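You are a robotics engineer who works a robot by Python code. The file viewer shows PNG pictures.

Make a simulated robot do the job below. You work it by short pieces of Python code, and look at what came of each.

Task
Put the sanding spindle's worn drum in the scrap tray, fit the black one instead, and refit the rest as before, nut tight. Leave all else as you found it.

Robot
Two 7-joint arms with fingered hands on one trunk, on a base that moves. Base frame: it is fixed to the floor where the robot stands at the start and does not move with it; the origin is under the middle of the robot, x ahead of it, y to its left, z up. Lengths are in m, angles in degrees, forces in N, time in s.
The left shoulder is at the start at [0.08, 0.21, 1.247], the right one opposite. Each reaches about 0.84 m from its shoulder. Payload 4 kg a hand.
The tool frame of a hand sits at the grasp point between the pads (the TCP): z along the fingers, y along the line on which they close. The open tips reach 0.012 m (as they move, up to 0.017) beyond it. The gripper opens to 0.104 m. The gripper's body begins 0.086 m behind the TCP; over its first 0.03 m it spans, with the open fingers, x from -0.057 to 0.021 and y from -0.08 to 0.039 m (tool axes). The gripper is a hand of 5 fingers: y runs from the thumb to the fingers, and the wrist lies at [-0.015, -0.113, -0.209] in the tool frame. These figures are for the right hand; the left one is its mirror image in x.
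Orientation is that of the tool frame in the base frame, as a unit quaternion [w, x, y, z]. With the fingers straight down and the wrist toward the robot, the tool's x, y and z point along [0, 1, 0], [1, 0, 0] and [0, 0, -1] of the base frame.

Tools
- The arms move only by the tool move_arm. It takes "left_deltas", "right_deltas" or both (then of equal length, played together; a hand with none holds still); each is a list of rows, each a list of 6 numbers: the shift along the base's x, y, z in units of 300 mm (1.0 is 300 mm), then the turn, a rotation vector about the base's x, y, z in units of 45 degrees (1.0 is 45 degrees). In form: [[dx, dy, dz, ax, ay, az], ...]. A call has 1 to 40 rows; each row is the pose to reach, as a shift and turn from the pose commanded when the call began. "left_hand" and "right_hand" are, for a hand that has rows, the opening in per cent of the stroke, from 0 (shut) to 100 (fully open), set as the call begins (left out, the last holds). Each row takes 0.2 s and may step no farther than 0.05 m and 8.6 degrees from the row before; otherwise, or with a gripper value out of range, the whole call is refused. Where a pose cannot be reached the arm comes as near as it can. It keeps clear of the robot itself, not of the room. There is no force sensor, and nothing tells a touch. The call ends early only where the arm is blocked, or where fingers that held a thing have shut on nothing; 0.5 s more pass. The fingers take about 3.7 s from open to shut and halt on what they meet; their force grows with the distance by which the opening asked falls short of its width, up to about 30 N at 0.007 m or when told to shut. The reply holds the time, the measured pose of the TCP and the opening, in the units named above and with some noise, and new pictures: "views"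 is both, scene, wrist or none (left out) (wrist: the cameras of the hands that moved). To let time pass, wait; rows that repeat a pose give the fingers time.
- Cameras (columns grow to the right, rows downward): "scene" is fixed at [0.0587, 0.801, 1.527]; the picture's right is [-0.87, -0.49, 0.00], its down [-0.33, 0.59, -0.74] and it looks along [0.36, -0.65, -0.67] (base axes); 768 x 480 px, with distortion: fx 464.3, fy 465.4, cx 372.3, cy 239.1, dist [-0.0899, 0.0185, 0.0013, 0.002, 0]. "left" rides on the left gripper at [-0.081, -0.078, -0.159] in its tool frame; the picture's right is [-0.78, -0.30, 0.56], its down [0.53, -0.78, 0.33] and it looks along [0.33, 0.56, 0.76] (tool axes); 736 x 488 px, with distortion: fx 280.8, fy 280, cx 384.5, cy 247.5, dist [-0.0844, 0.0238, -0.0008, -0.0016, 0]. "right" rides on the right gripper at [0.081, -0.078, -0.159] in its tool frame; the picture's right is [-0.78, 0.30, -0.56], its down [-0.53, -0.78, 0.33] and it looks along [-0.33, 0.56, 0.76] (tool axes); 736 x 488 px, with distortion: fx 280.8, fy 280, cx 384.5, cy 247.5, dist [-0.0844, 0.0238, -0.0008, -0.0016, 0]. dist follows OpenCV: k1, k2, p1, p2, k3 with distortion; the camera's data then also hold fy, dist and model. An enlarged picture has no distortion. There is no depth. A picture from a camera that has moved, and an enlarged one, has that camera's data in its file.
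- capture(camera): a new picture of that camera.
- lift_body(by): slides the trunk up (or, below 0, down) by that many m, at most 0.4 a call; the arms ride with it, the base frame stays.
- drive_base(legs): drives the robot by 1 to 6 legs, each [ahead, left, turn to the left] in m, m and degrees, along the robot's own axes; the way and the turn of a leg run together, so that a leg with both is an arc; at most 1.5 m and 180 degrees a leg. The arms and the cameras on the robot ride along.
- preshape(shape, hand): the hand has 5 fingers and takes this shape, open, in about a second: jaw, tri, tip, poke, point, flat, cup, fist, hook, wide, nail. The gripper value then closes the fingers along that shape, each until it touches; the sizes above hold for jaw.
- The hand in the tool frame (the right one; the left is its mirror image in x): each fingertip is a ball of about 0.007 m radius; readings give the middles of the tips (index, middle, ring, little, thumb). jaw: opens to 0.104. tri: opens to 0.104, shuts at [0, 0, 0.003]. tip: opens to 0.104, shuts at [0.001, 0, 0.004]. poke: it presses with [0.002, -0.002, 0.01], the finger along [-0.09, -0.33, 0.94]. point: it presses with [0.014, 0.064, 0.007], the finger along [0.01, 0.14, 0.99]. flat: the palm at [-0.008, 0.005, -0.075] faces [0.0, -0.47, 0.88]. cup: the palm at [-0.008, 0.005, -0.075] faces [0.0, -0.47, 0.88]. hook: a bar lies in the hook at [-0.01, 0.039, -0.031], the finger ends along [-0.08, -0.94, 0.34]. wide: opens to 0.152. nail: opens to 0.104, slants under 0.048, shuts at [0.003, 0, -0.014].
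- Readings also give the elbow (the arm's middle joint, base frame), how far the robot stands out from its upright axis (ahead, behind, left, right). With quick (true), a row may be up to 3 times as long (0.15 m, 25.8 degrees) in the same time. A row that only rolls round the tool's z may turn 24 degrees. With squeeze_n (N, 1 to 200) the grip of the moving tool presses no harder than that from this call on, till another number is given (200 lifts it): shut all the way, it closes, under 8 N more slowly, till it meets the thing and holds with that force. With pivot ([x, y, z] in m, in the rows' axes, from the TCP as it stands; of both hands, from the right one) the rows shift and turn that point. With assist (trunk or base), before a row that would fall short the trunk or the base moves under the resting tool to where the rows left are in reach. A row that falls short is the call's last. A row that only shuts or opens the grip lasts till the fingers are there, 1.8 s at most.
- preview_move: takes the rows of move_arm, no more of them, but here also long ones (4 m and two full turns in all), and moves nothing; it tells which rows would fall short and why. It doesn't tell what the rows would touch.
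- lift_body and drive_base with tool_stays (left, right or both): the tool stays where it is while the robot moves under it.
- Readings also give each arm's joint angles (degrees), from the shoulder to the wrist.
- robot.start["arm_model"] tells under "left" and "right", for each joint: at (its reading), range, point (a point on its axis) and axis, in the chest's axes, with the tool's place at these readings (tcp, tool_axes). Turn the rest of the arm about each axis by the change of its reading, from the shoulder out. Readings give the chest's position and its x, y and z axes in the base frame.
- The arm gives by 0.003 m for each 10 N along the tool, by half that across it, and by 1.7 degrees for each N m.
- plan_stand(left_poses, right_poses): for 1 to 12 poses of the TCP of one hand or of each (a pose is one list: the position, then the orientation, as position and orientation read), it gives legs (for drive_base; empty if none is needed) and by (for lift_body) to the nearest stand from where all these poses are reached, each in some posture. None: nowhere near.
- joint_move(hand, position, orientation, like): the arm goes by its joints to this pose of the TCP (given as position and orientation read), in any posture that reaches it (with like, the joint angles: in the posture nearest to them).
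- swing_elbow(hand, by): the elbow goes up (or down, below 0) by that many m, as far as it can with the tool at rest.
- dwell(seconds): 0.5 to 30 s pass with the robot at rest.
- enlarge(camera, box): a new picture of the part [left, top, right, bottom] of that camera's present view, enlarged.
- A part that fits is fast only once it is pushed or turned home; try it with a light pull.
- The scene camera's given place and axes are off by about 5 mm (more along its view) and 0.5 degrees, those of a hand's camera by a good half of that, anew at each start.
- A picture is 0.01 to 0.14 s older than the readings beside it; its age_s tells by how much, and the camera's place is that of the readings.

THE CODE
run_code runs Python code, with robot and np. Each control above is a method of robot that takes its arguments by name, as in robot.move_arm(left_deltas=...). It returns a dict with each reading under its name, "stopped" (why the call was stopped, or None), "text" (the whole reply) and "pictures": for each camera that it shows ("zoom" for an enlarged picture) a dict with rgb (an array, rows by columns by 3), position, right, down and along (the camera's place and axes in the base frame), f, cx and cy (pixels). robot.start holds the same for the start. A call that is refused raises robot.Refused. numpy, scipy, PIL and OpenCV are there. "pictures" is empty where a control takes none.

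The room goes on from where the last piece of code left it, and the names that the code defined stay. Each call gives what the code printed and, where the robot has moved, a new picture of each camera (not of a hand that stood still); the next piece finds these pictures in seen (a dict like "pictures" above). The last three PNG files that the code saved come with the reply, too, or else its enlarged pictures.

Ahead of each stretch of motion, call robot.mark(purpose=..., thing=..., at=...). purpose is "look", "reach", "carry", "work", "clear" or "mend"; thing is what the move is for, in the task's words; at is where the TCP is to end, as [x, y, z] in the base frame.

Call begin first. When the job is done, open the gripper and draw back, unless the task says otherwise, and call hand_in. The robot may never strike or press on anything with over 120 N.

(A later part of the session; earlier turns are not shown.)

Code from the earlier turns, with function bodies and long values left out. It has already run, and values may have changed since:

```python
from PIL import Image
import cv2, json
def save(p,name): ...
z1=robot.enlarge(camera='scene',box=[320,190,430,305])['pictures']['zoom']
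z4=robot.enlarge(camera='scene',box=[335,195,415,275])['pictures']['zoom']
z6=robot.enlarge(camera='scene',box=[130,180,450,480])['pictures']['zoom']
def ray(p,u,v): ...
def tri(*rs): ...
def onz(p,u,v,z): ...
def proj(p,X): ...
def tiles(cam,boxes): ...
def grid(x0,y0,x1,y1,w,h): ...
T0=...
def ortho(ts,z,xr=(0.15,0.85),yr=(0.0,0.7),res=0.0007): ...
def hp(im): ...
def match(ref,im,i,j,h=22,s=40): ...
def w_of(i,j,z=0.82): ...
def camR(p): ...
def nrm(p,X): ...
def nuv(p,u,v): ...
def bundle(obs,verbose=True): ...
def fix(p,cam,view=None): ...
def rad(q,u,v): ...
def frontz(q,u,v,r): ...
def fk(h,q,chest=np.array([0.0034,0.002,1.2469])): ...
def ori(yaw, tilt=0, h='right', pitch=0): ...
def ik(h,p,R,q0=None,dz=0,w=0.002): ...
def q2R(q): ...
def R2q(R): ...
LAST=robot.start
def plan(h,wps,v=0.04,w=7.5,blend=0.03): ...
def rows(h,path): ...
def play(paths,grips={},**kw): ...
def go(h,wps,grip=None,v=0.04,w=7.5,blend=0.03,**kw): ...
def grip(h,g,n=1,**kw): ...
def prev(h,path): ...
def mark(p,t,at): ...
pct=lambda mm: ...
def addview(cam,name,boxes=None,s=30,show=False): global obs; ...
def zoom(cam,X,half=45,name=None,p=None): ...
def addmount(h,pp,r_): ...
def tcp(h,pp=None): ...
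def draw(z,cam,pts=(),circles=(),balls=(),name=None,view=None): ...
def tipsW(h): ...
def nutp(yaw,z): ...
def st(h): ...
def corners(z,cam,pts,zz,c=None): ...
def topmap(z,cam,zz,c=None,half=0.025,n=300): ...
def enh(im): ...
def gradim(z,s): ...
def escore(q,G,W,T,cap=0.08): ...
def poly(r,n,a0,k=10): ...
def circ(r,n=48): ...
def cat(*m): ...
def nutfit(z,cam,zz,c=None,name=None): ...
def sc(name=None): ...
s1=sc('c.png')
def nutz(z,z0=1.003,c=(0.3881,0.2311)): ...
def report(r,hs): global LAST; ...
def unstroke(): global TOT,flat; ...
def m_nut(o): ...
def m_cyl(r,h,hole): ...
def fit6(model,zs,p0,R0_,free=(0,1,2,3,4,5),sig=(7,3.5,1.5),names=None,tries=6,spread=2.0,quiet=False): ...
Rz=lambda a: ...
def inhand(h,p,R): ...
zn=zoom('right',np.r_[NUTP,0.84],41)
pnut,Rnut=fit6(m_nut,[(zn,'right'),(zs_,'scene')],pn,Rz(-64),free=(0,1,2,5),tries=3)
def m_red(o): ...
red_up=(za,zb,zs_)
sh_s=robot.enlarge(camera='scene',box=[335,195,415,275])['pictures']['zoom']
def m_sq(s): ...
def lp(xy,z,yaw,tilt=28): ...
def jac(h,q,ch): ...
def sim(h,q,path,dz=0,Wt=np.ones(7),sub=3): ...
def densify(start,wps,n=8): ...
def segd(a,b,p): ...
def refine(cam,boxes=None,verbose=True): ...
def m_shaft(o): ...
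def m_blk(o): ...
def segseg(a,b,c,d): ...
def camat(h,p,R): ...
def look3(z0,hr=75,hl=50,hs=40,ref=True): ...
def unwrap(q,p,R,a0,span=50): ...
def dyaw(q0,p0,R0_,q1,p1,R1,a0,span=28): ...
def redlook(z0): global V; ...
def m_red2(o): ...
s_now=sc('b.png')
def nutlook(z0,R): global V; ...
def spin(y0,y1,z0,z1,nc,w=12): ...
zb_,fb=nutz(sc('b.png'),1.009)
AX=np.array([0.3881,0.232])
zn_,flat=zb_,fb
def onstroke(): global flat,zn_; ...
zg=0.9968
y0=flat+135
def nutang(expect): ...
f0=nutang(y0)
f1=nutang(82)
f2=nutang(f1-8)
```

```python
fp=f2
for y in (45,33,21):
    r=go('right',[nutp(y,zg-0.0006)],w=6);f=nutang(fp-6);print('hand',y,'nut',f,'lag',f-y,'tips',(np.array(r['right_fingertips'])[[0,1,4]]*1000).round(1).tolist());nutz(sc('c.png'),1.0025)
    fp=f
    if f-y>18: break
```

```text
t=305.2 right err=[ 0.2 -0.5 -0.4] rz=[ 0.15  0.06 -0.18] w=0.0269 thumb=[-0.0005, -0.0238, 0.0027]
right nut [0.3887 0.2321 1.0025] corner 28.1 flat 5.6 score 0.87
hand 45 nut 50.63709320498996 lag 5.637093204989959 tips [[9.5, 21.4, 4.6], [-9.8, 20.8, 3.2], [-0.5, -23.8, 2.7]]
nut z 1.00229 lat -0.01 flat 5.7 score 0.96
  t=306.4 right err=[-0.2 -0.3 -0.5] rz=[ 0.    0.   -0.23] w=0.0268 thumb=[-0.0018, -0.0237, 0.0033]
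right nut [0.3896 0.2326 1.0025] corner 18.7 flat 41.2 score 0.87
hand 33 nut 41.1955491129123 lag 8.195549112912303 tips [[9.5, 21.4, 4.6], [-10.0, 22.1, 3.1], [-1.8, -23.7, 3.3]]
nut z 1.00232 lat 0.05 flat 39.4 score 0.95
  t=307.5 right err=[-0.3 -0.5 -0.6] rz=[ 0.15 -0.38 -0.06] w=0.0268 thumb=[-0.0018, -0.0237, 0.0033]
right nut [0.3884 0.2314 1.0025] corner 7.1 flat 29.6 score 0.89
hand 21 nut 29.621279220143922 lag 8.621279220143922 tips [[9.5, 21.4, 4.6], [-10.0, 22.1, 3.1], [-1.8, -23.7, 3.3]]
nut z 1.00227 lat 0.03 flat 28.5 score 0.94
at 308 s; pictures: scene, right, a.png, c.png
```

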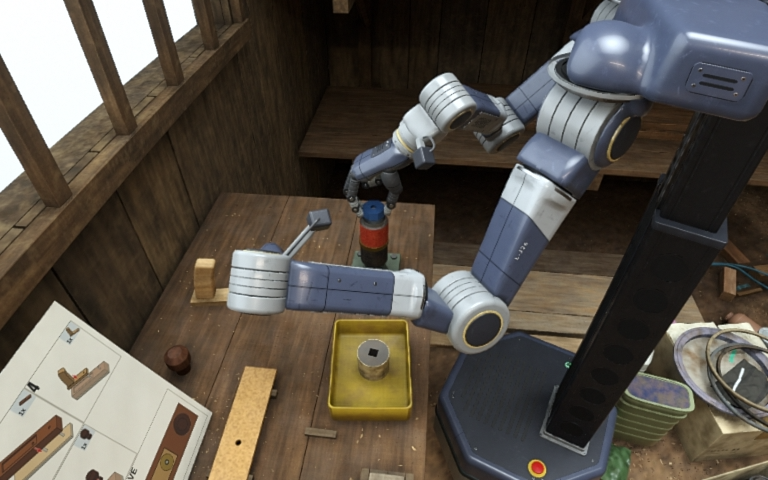

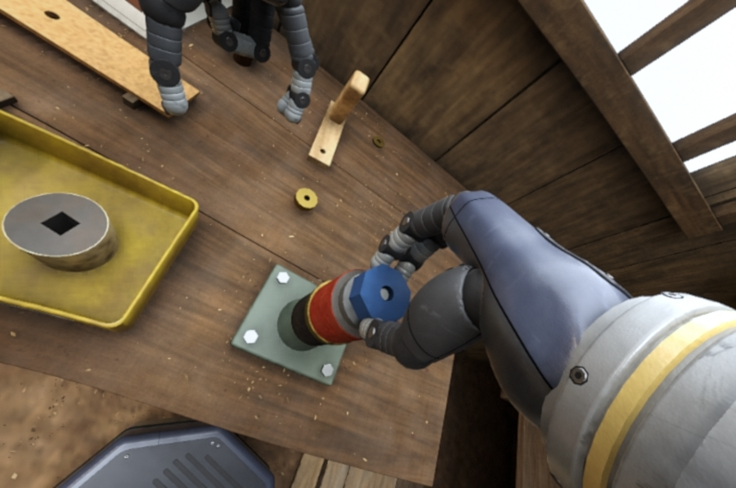

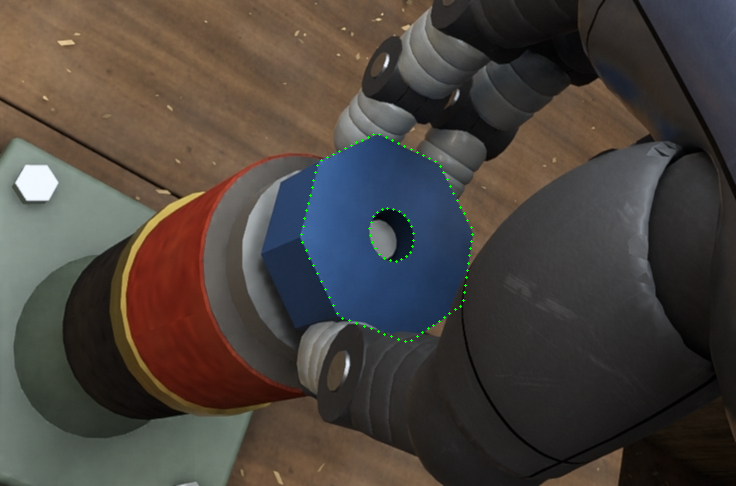

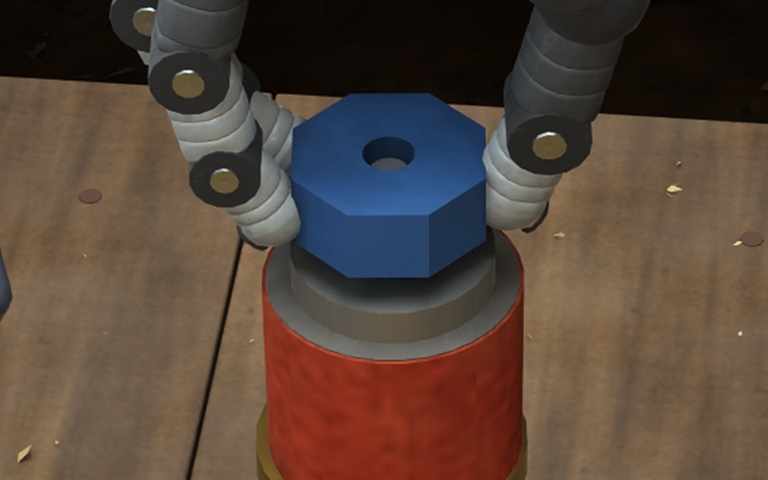

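```python
prev('right',[nutp(8,zg),nutp(-5,zg)])
for y in (8,-5):
    r=go('right',[nutp(y,zg-0.0007)],w=6);f=nutang(fp-6);print('hand',y,'nut',f,'lag',f-y,'tips',(np.array(r['right_fingertips'])[[0,1,4]]*1000).round(1).tolist(),r['right_joint angles']);nutz(sc('c.png'),1.0025)
    fp=f
    if f-y>22: break
```

```text
every row is in reach
right fingertips at the last pose, as now bent (base frame): [[0.41, 0.239, 0.993], [0.409, 0.22, 0.994], [0.381, 0.208, 1.063], [0.379, 0.196, 1.068], [0.364, 0.232, 0.994]]
  t=308.8 right err=[-0.1  0.2 -0.1] rz=[ 0.08  0.09 -0.13] w=0.0268 thumb=[-0.0014, -0.024, 0.0033]
right nut [0.3874 0.2328 1.0025] corner 36.8 flat 14.3 score 0.88
hand 8 nut 14.345943877057465 lag 6.345943877057465 tips [[9.5, 21.4, 4.6], [-8.9, 22.0, 2.8], [-1.4, -24.0, 3.3]] [-42.7, 53.6, -37.6, 74.1, -3.5, -103.1, 62.8]
nut z 1.00227 lat 0.1 flat 14.7 score 0.93
  t=310.0 right err=[-0.4  0.1 -0.2] rz=[ 0.15 -0.17 -0.27] w=0.0268 thumb=[-0.0014, -0.024, 0.0033]
right nut [0.3896 0.232  1.0025] corner 24.5 flat 2.0 score 0.89
hand -5 nut 2.0148882403837938 lag 7.014888240383794 tips [[9.5, 21.4, 4.6], [-8.9, 22.0, 2.8], [-1.4, -24.0, 3.3]] [-47.2, 56.2, -35.7, 67.8, -7.4, -108.4, 73.8]
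nut z 1.00216 lat -0.02 flat 2.0 score 0.86
at 310 s; pictures: scene, right, a.png, c.png
```

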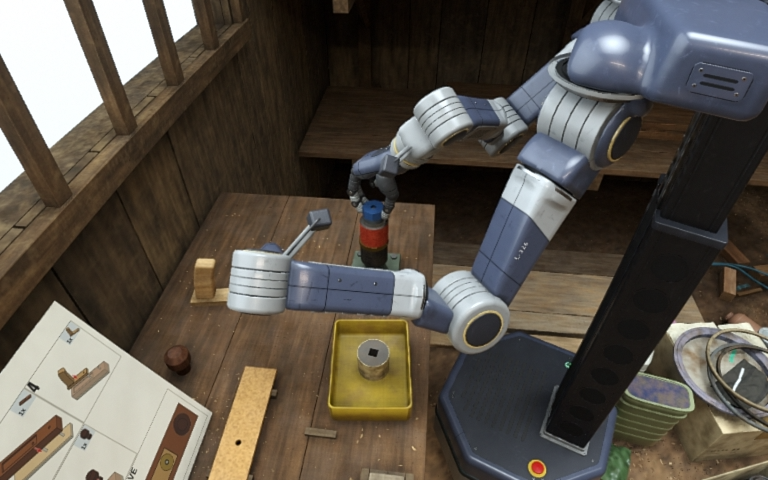

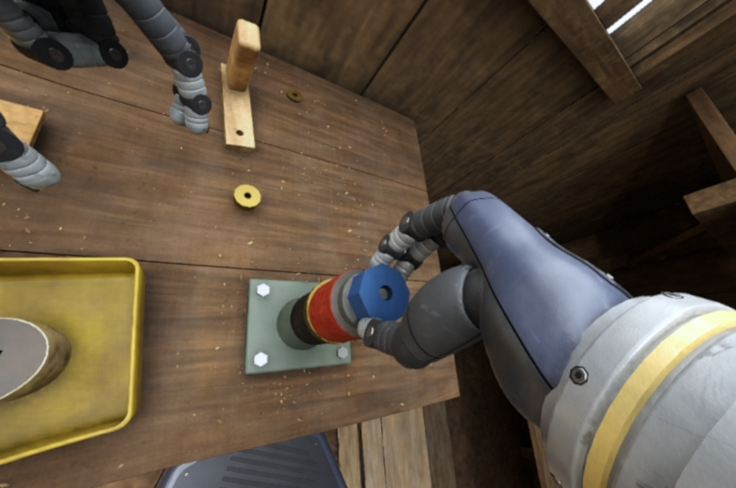

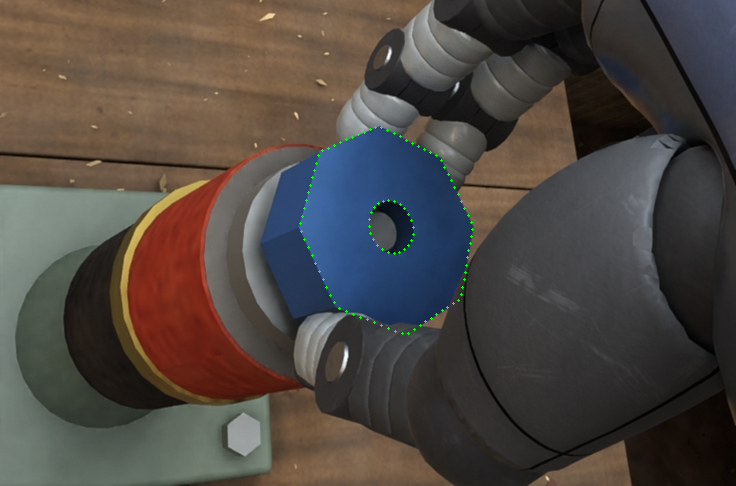

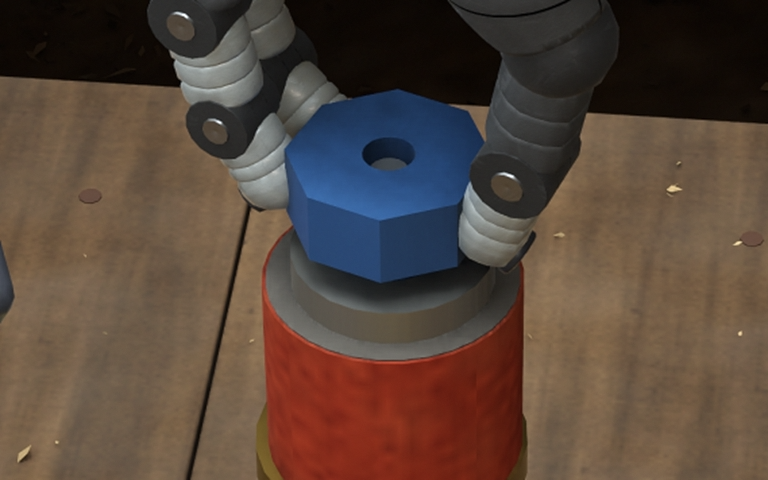

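```python
zg=0.9962;y0=137
grip('right',pct(52));go('right',[nutp(y0,zg)],w=18)
grip('right',0)
fp=nutang(y0);print('start',fp)
for y in (112,90,68,46,24):
    r=go('right',[nutp(y,zg-0.0003)],w=8);f=nutang(fp-10);print('hand',y,'nut',f,'lag',f-y,'tips',(np.array(r['right_fingertips'])[[0,1,4]]*1000).round(1).tolist());nutz(sc('c.png'),1.002)
    fp=f
    if f-y>15: break
```

```text
t=311.5 right err=[-0.5 -0.2  0.1] rz=[ 0.    0.   -0.03] w=0.0524 thumb=[0.0002, -0.0342, 0.0031]
  t=314.0 right err=[-1.   0.9 -0.5] rz=[ 0.21  0.09 -0.08] w=0.0524 thumb=[0.0002, -0.0342, 0.0031]
  t=315.5 right err=[0.4 0.2 0.4] rz=[ 0.11  0.05 -0.23] w=0.0293 thumb=[0.0006, -0.0247, 0.0031]
right nut [0.3869 0.232  1.0025] corner 21.7 flat 44.2 score 0.89
start 134.21724231614672
  t=317.2 right err=[-0.6 -0.1  0.5] rz=[0.22 0.04 0.01] w=0.0287 thumb=[-0.0024, -0.0252, 0.0027]
right nut [0.3882 0.2324 1.0025] corner 3.3 flat 25.8 score 0.91
hand 112 nut 115.83504431949831 lag 3.8350443194983086 tips [[9.1, 21.1, 3.7], [-10.1, 21.4, 4.4], [-2.4, -25.2, 2.7]]
nut z 1.00193 lat -0.07 flat 21.1 score 0.56
  t=318.5 right err=[ 1.1  0.3 -0.1] rz=[0.23 0.11 0.11] w=0.0284 thumb=[-0.0001, -0.0237, 0.0028]
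right nut [0.387  0.2325 1.0025] corner 26.0 flat 3.5 score 0.88
hand 90 nut 93.50504263079485 lag 3.505042630794847 tips [[8.9, 23.1, 3.5], [-10.1, 21.4, 4.4], [-0.1, -23.7, 2.8]]
nut z 1.00179 lat -0.03 flat 3.9 score 0.7
  t=319.9 right err=[ 1.1 -0.1 -0.2] rz=[ 0.02  0.11 -0.01] w=0.0283 thumb=[-0.0001, -0.0237, 0.0028]
right nut [0.3875 0.2336 1.0025] corner 3.6 flat 26.1 score 0.88
hand 68 nut 71.14382722714143 lag 3.143827227141429 tips [[8.9, 23.1, 3.5], [-10.1, 21.4, 4.4], [-0.1, -23.7, 2.8]]
nut z 1.00183 lat -0.07 flat 26.1 score 0.85
  t=321.2 right err=[ 1.5 -1.   1.2] rz=[ 0.    0.   -0.05] w=0.028 thumb=[-0.0001, -0.0237, 0.0028]
right nut [0.3877 0.2329 1.0025] corner 26.4 flat 3.9 score 0.88
hand 46 nut 48.90019669187012 lag 2.9001966918701214 tips [[8.9, 23.1, 3.5], [-10.1, 21.4, 4.4], [-0.1, -23.7, 2.8]]
nut z 1.00176 lat -0.01 flat 4.0 score 0.96
  t=322.4 right err=[ 1.2 -1.   1.1] rz=[0.16 0.03 0.08] w=0.0279 thumb=[-0.0009, -0.0242, 0.0018]
right nut [0.3886 0.233  1.0025] corner 5.0 flat 27.5 score 0.88
hand 24 nut 27.49472413416226 lag 3.4947241341622615 tips [[8.9, 23.1, 3.5], [-10.1, 21.4, 4.4], [-0.9, -24.2, 1.8]]
nut z 1.00173 lat 0.03 flat 28.1 score 0.94
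at 322 s; pictures: scene, right, a.png, c.png
```

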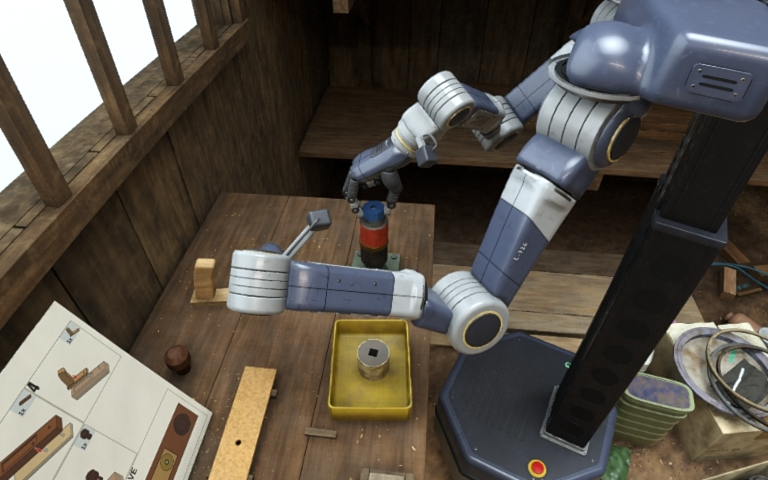

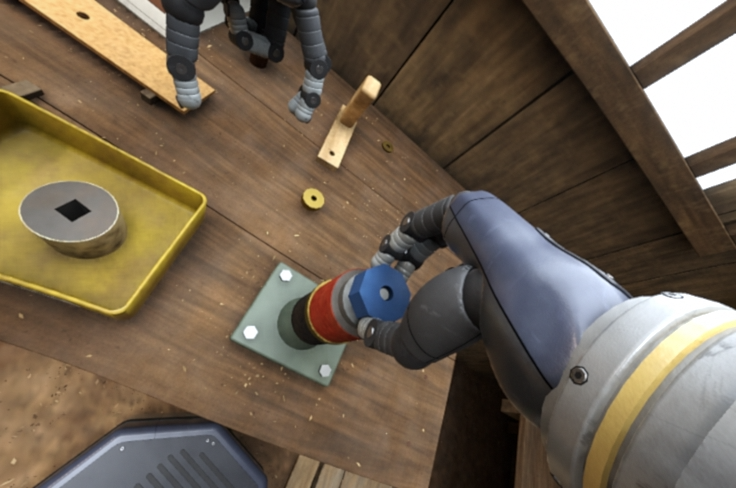

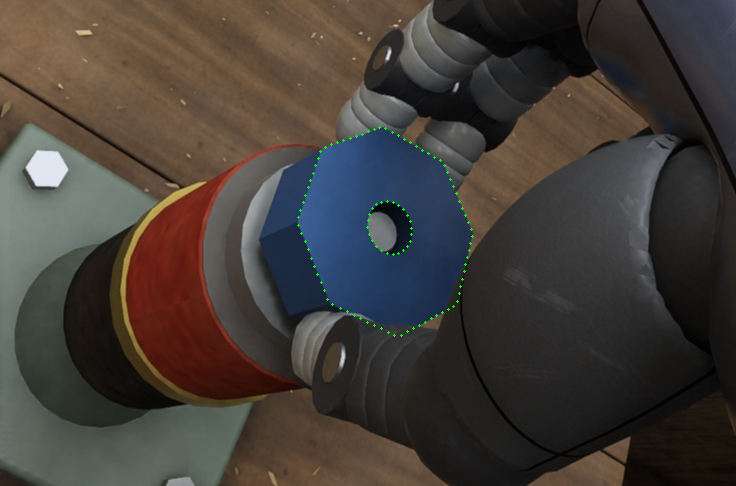

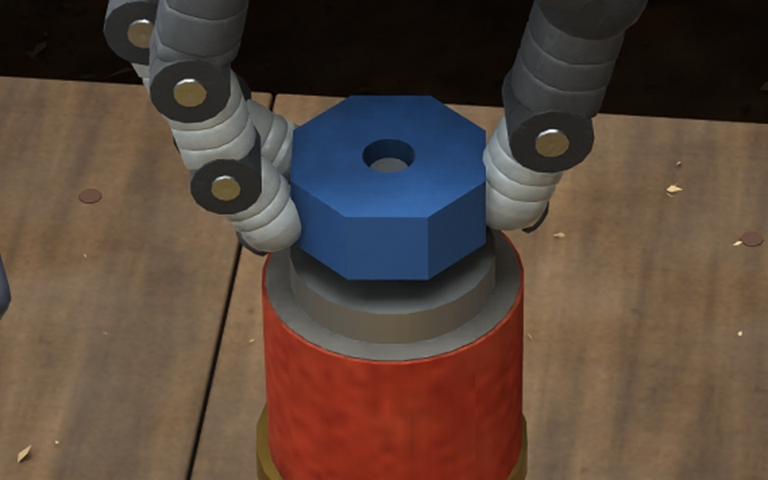

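```python
s3=sc()
def shift(a,b,box):
    x0,y0,x1,y1=box;g=lambda z:np.log(z['rgb'].astype(np.float32)+10)
    e=lambda z:np.linalg.norm(np.diff(cv2.GaussianBlur(g(z),(0,0),1)[y0:y1,x0:x1].mean(1),axis=0),axis=1)
    o=[]
    for z in (a,b):
        p=e(z);i=p[1:-1].argmax()+1;o.append(y0+i+0.5*(p[i-1]-p[i+1])/(p[i-1]-2*p[i]+p[i+1]))
    return np.round(o,2)
for nm,bx in (('washer top',(380,305,400,325)),('washer bottom',(380,333,400,352)),('red rim',(380,353,400,372))):
    print(nm,'orig/loose',shift(s1,s_now,bx),'now',shift(s_now,s3,bx))
print(nutz(z4),nutz(z1))
# nut height on the bench, from the calibrated side view taken while the left hand worked
for zz,c_ in ((sh_s,'scene'),):
    print(fit6(m_nut,[(sh_s,'scene'),(red_up[1],'left'),(zn,'right')],pnut,Rnut,free=(0,1,2,5),tries=3,sig=(3,1.2),spread=.5)[0])
zoom('left',np.r_[AX,0.985],41,'a.png');save(s3,'b.png')
```

```text
washer top orig/loose [313.03 312.5 ] now [312.5 313.2]
washer bottom orig/loose [342.82 342.57] now [342.57 342.86]
red rim orig/loose [364.29 363.18] now [363.18 359.17]
nut z 1.00247 lat -0.0 flat 44.8 score 0.99
nut z 1.00262 lat 0.18 flat 45.0 score 0.98
(np.float64(1.0024665149513121), np.float64(44.79459300816124)) (np.float64(1.0026197630586222), np.float64(44.998631396488335))
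fit p [0.4401 0.0748 0.8459] axis [0. 0. 1.] tilt 0.0 yaw -64.2 score [np.float64(0.85), np.float64(0.74), np.float64(0.79)]
[0.44014595 0.07480871 0.84592194]
at 322 s; pictures: a.png, b.png
```

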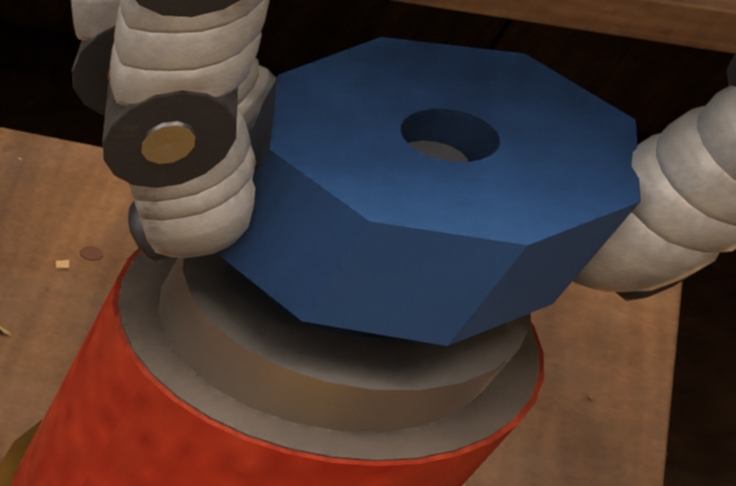

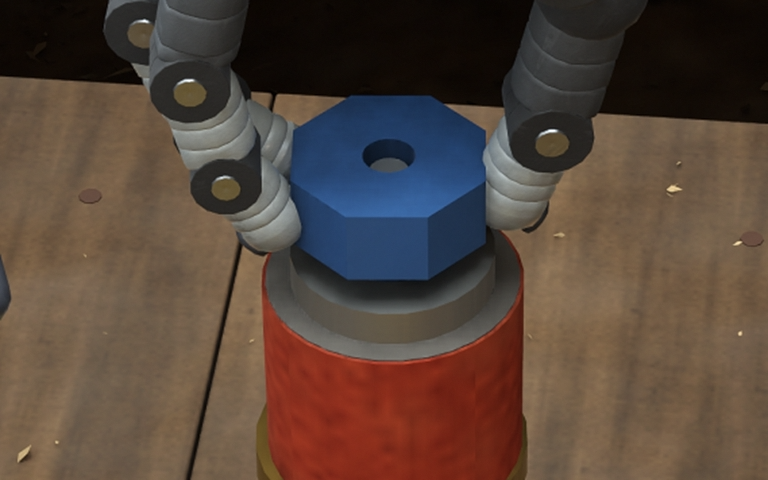

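```python
def step(y):
    global fp
    r=go('right',[nutp(y,zg-0.0003)],w=8);f=nutang(fp-10);print('hand',y,'nut',f,'lag',f-y,'tips',(np.array(r['right_fingertips'])[[0,1,4]]*1000).round(1).tolist());nutz(sc('c.png'),1.0015)
    fp=f;return f-y>13
if not step(0):
    zg=0.9957;y0=fp+90
    grip('right',pct(52));go('right',[nutp(y0,zg)],w=18);grip('right',0)
    fp=nutang(y0);print('start',fp)
    for y in (70,48,26):
        if step(y): break
```

```text
t=323.8 right err=[ 0.7 -0.3 -1.2] rz=[-0.   -0.16  0.  ] w=0.0279 thumb=[-0.002, -0.0243, 0.0014]
right nut [0.3875 0.2325 1.0025] corner 29.1 flat 6.6 score 0.85
hand 0 nut 6.553477482789578 lag 6.553477482789578 tips [[8.7, 22.4, 4.6], [-10.1, 21.4, 4.4], [-2.0, -24.3, 1.4]]
nut z 1.00165 lat 0.06 flat 8.8 score 0.88
  t=325.3 right err=[-0.3  0.4 -0.4] rz=[-0.08 -0.08  0.  ] w=0.0517 thumb=[0.0007, -0.0334, 0.0031]
  t=327.3 right err=[-0.8  1.3  0.4] rz=[-0.01  0.11 -0.02] w=0.0522 thumb=[0.0007, -0.0334, 0.0031]
  t=328.8 right err=[-1.   0.4 -1.4] rz=[-0.01  0.11 -0.13] w=0.0276 thumb=[-0.0002, -0.0237, 0.0027]
right nut [0.386  0.2315 1.0025] corner 30.6 flat 8.1 score 0.82
start 98.08675227786853
  t=330.5 right err=[-2.3  1.1 -0.9] rz=[ 0.11 -0.02  0.55] w=0.0253 thumb=[-0.0021, -0.0249, 0.003]
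right nut [0.3876 0.2317 1.0025] corner 8.2 flat 30.7 score 0.78
hand 70 nut 75.6708562813694 lag 5.670856281369396 tips [[11.0, 20.6, 3.8], [-7.8, 23.5, 4.3], [-2.1, -24.9, 3.0]]
nut z 1.00143 lat 0.03 flat 32.2 score 0.75
  t=332.0 right err=[1.5 0.5 0.7] rz=[ 0.02 -0.25  0.42] w=0.0253 thumb=[-0.0029, -0.0239, 0.0033]
right nut [0.3878 0.2315 1.0025] corner 42.3 flat 19.8 score 0.87
hand 48 nut 64.84188023870189 lag 16.84188023870189 tips [[10.2, 20.9, 4.3], [-9.3, 20.7, 3.6], [-2.9, -23.9, 3.3]]
nut z 1.00144 lat -0.03 flat 19.6 score 0.96
at 332 s; pictures: scene, right, a.png, c.png
```

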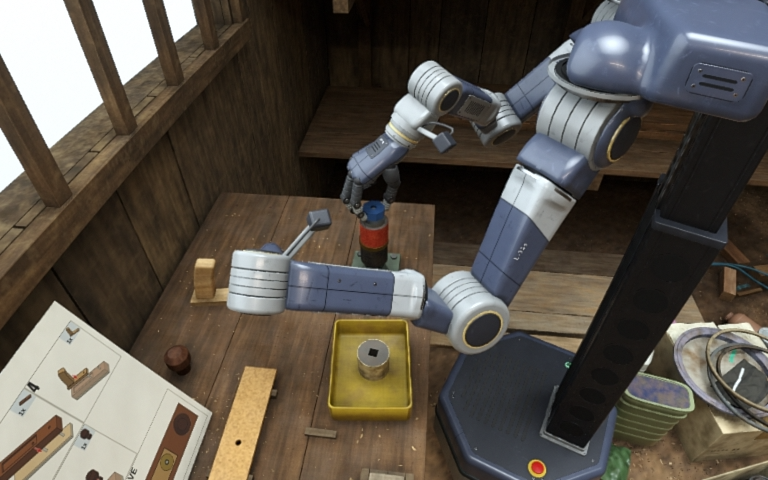

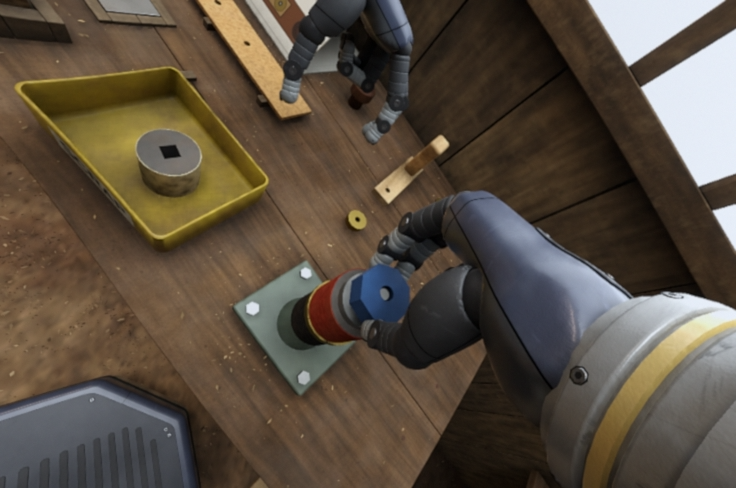

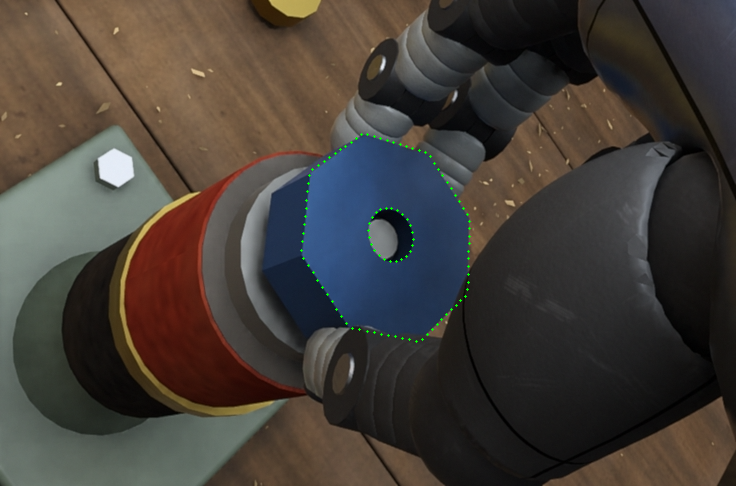

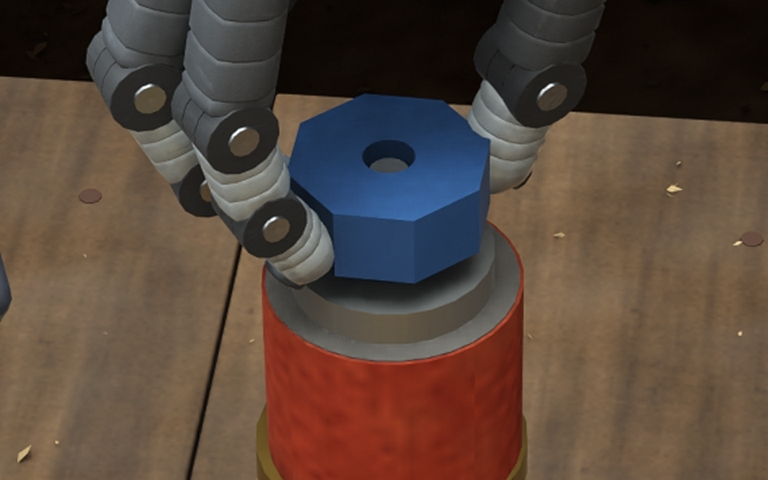

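```python
def step2(y):
    global fp
    r=go('right',[nutp(y,zg-0.0003)],w=5);f=nutang(fp-4);print('hand',y,'nut',f,'moved',fp-f,'lag',f-y,'tips',(np.array(r['right_fingertips'])[[0,1,4]]*1000).round(1).tolist());nutz(sc('c.png'),1.0015);st('right')
    d=fp-f;fp=f;return d
step2(34)
```

```text
t=333.2 right err=[ 1.2 -1.9 -0.5] rz=[ 0.26 -0.01  0.97] w=0.0243 thumb=[-0.0038, -0.0236, 0.0023]
right nut [0.387  0.2332 1.0025] corner 35.1 flat 12.6 score 0.88
hand 34 nut 57.55415394364646 moved 7.287726295055428 lag 23.55415394364646 tips [[10.2, 20.9, 4.3], [-10.2, 20.9, 2.7], [-3.8, -23.6, 2.3]]
nut z 1.00144 lat 0.09 flat 10.5 score 0.95
right tcp by cam [0.3876 0.2313 0.9949] [-0.5 -0.7 -0.5] [ 0.21 -0.12  0.92]
at 333 s; pictures: scene, right, a.png, c.png
```

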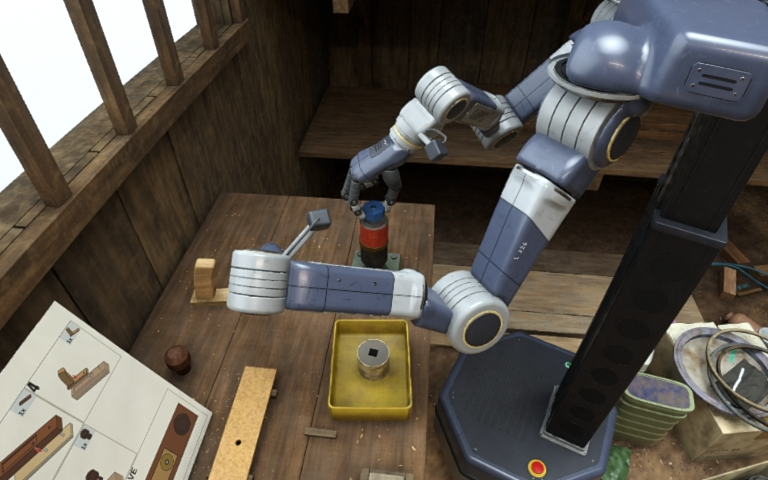

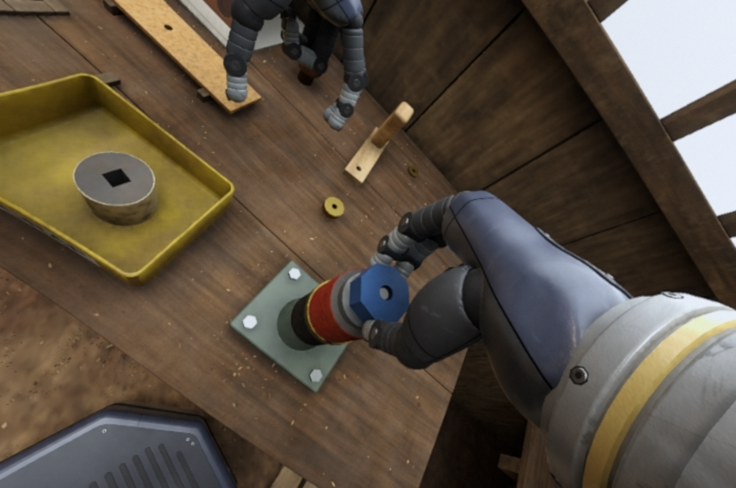

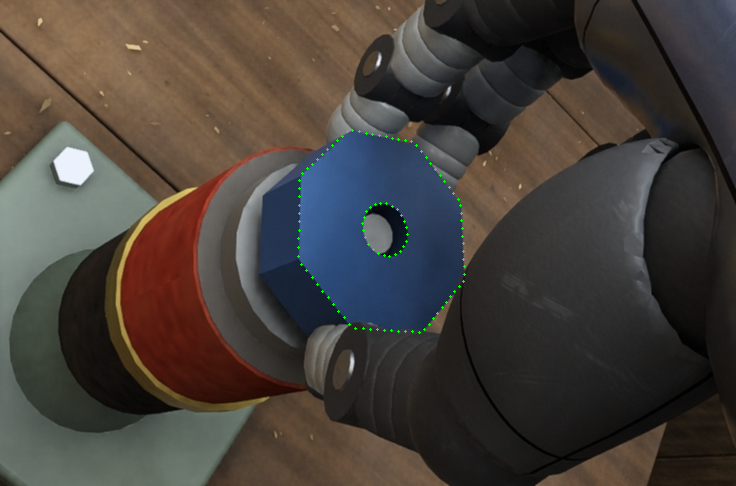

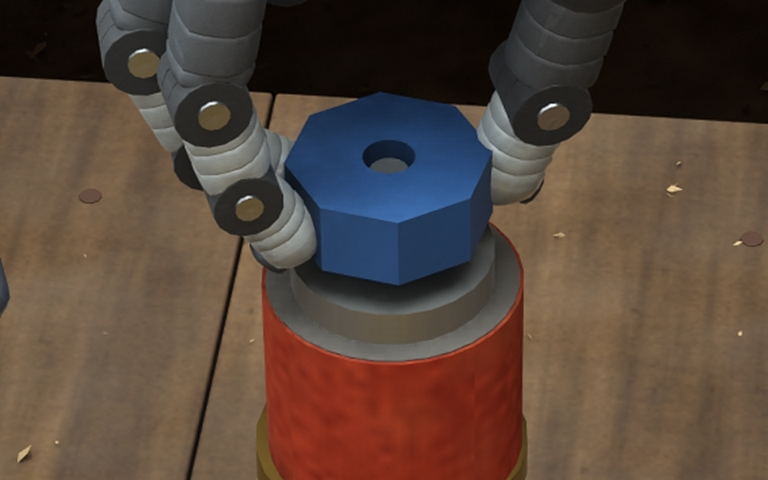

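```python
d=step2(20)
```

```text
t=334.5 right err=[ 0.1 -0.1 -0.6] rz=[0.16 0.03 1.35] w=0.025 thumb=[-0.007, -0.0238, 0.0025]
right nut [0.3875 0.233  1.0025] corner 26.2 flat 3.7 score 0.89
hand 20 nut 48.655710437436746 moved 8.898443506209716 lag 28.655710437436746 tips [[7.8, 20.8, 4.6], [-10.2, 20.9, 2.7], [-7.0, -23.8, 2.5]]
nut z 1.00143 lat 0.04 flat 3.8 score 0.93
right tcp by cam [0.3877 0.2319 0.9949] [-0.4 -0.1 -0.5] [ 0.21 -0.14  1.3 ]
at 335 s; pictures: scene, right, a.png, c.png
```

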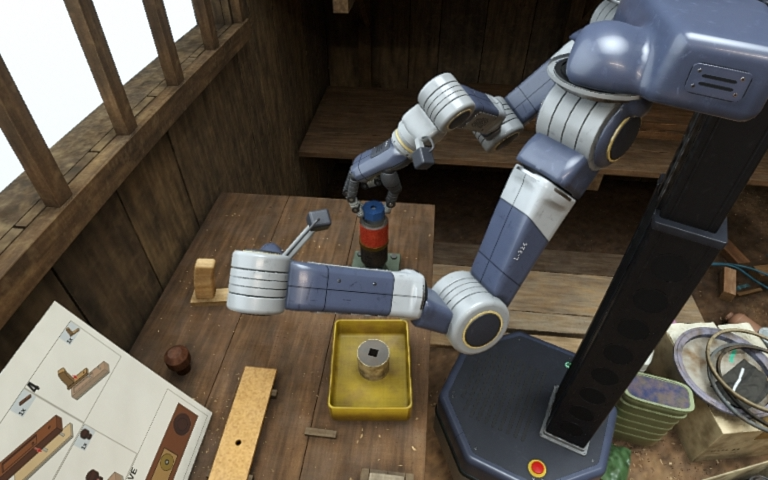

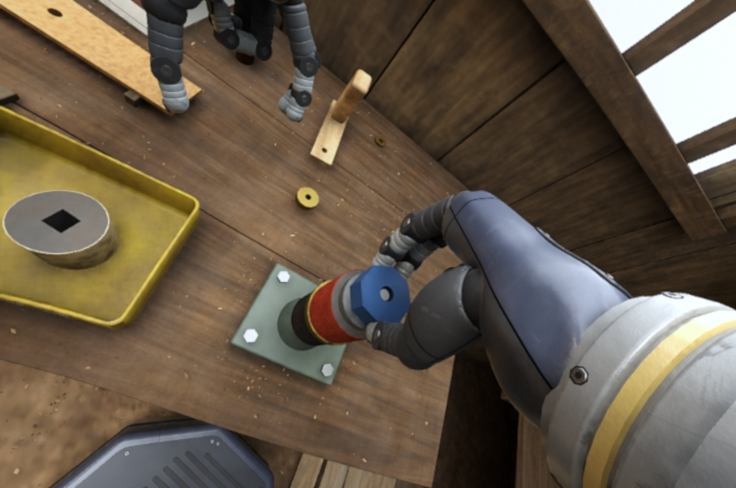

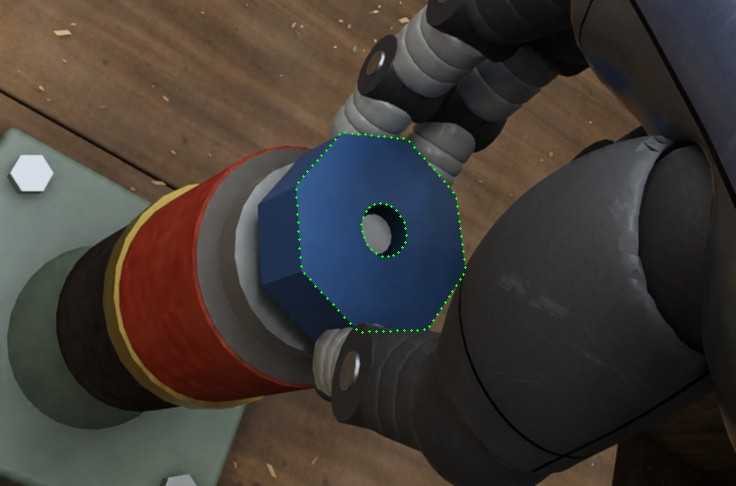

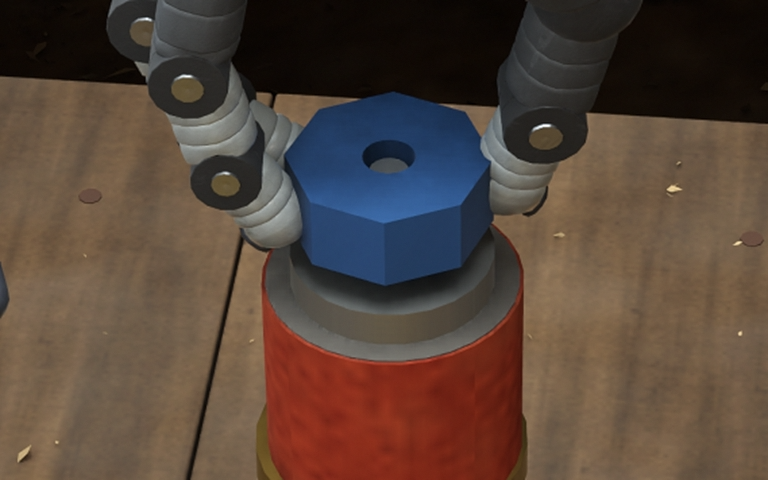

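```python
d=step2(11)
```

```text
t=335.6 right err=[ 0.1  0.4 -0.8] rz=[ 0.19 -0.31  1.34] w=0.0249 thumb=[-0.009, -0.023, 0.0024]
right nut [0.3883 0.2334 1.0025] corner 21.9 flat 44.4 score 0.89
hand 11 nut 44.377448616503706 moved 4.278261820933039 lag 33.377448616503706 tips [[7.8, 20.8, 4.6], [-10.2, 20.9, 2.7], [-9.0, -23.0, 2.4]]
nut z 1.00149 lat -0.03 flat 44.8 score 0.91
right tcp by cam [0.3889 0.2328 0.994 ] [ 0.8  0.8 -1.4] [ 0.19 -0.35  1.43]
at 336 s; pictures: scene, right, a.png, c.png
```

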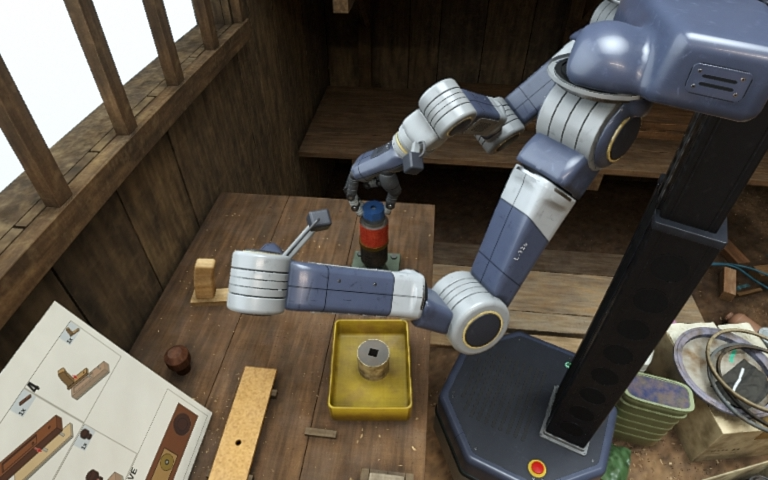

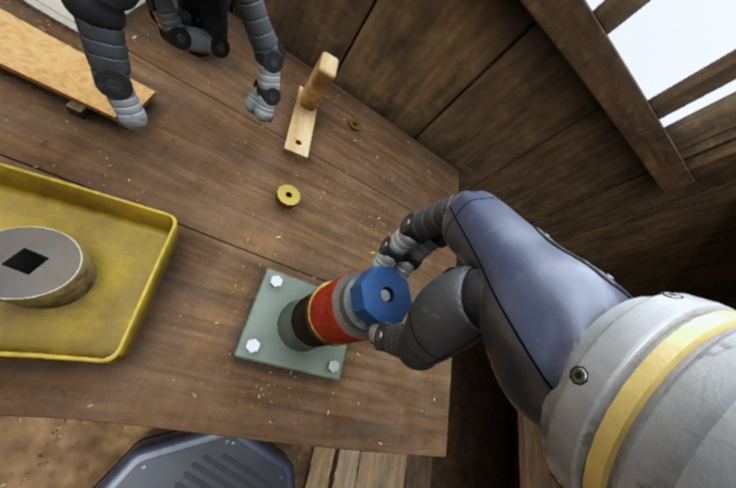

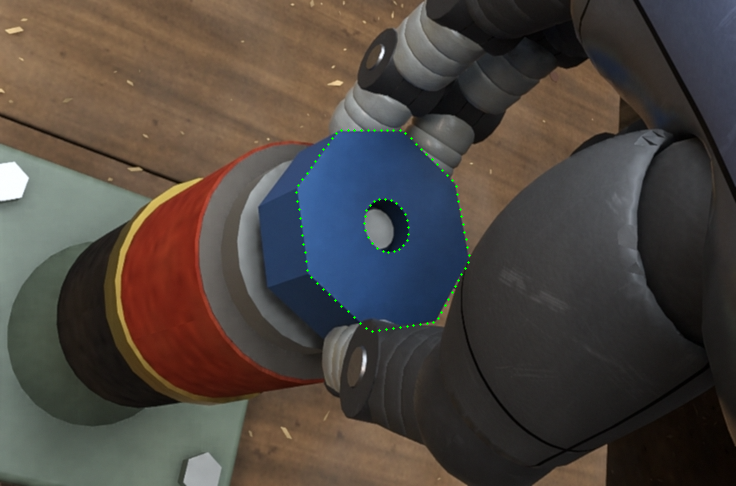

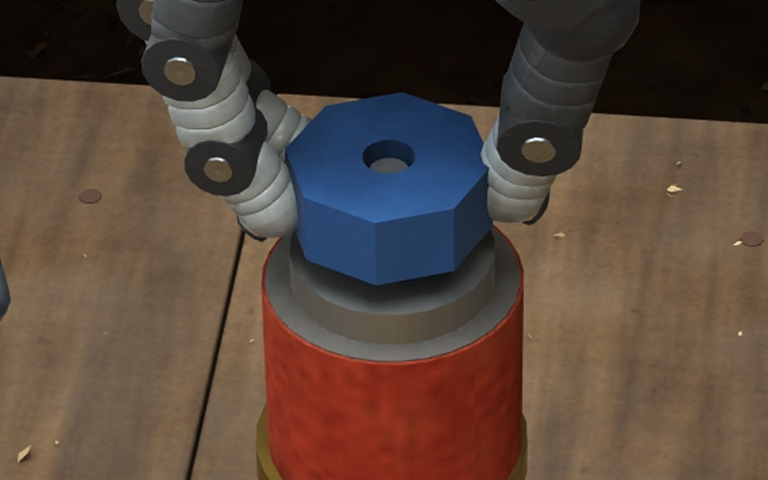

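```python
QUIET=False
END=np.array([0.43,0.06,1.10])
mark('clear','nut',END)
r=grip('right',pct(62))
z_,f_=nutz(sc('c.png'),1.0015);back=(f_-44.8+22.5)%45-22.5;print('spring back',back)
if abs(back)<4:
    path=plan('right',[(np.r_[AX,1.07],None),(END,ori(30))],v=0.03,blend=0.035);prev('right',path)
    r=play({'right':path},{'right':100})
```

```text
["right joints allow a turn about the tool's z of: [80.0, -150.0]"]
t=337.1 right p=[0.3881 0.2328 0.9947] err_mm=[ 0.   0.8 -0.7] err_deg=[-0.15 -0.18  0.03] w=0.0635 chestz=1.2468
   q [-41.4, 53.4, -38.9, 75.2, -1.9, -101.8, 60.8] elb [0.2636, -0.0667, 1.0566]
   tips [[9.3, 38.5, 4.3], [-9.7, 38.2, 3.9], [-25.3, -7.7, -58.0], [-36.7, -9.1, -62.9], [-0.6, -38.8, 2.6]]
nut z 1.00164 lat -0.03 flat 44.8 score 0.94
spring back -0.04020370070870172
every row is in reach
right fingertips at the last pose, as now bent (base frame): [[0.458, 0.087, 1.096], [0.467, 0.072, 1.096], [0.436, 0.035, 1.158], [0.44, 0.025, 1.163], [0.396, 0.04, 1.097]]
["right joints allow a turn about the tool's z of: [100.0, -170.0]"]
t=339.8 right p=[0.429  0.061  1.0978] err_mm=[-1.   1.  -2.2] err_deg=[-0.11 -0.2  -0.26] w=0.0956 chestz=1.2465
   q [-13.6, 53.0, -30.6, 105.9, 18.5, -114.3, 25.3] elb [0.3059, -0.1673, 1.0519]
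   tips [[8.9, 57.1, 3.0], [-8.8, 59.0, 3.6], [-25.4, -7.2, -56.6], [-36.0, -9.0, -62.4], [-0.4, -59.0, 1.0]]
at 340 s; pictures: scene, right, c.png
```

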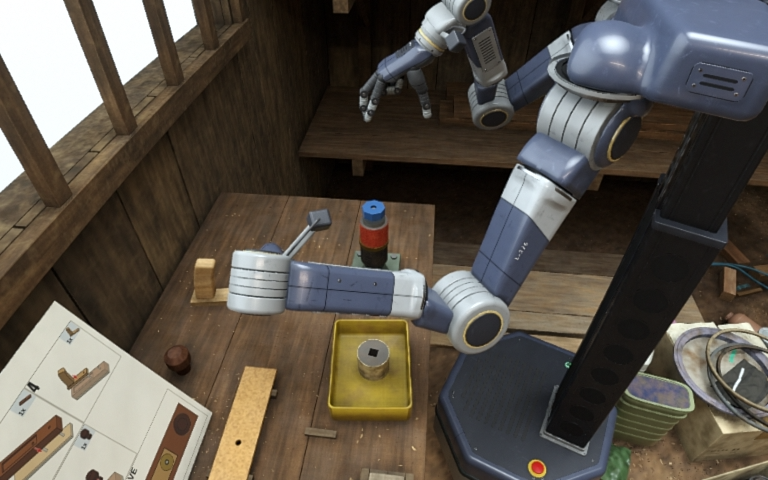

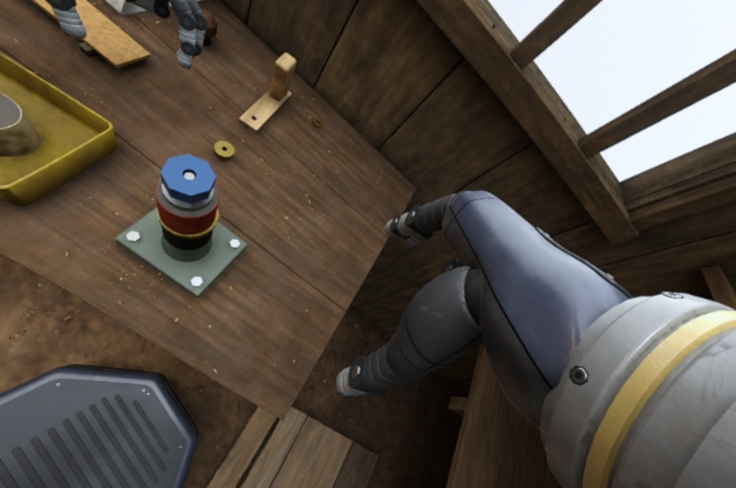

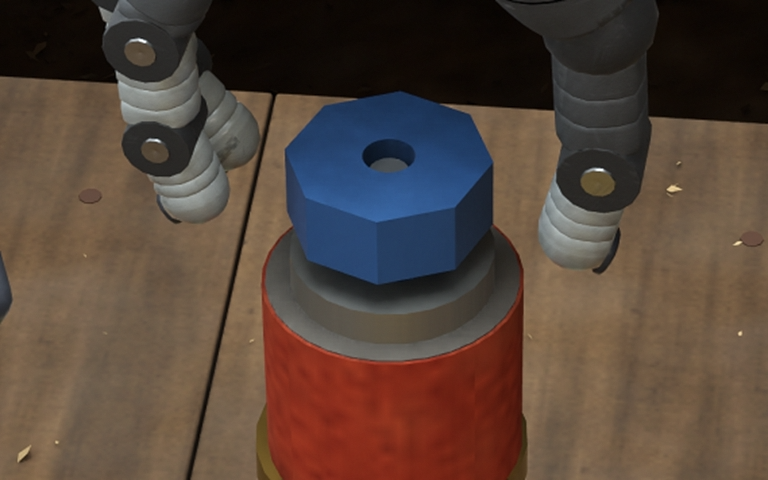

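```python
e4=robot.enlarge(camera='scene',box=[335,195,415,275])['pictures']['zoom'];nutz(e4,1.0015)
Image.fromarray(np.hstack([z4['rgb'][:,200:560],e4['rgb'][:,200:560]])).save('a.png')
e6=robot.enlarge(camera='scene',box=[130,180,450,480])['pictures']['zoom']
Image.fromarray(np.vstack([z6['rgb'],e6['rgb']])).save('b.png')
o=ortho([fix(t,'right') for t in tiles('right',grid(0,0,430,430,200,133))],0.8208)[0];o0=ortho([fix(t,'left','left0') for t in T0['left']],0.8208)[0]
Image.fromarray(np.hstack([o0[100:900,50:850],o[100:900,50:850]])).save('c.png')
```

```text
nut z 1.00163 lat 0.0 flat 44.9 score 0.98
at 343 s; pictures: a.png, b.png, c.png
```

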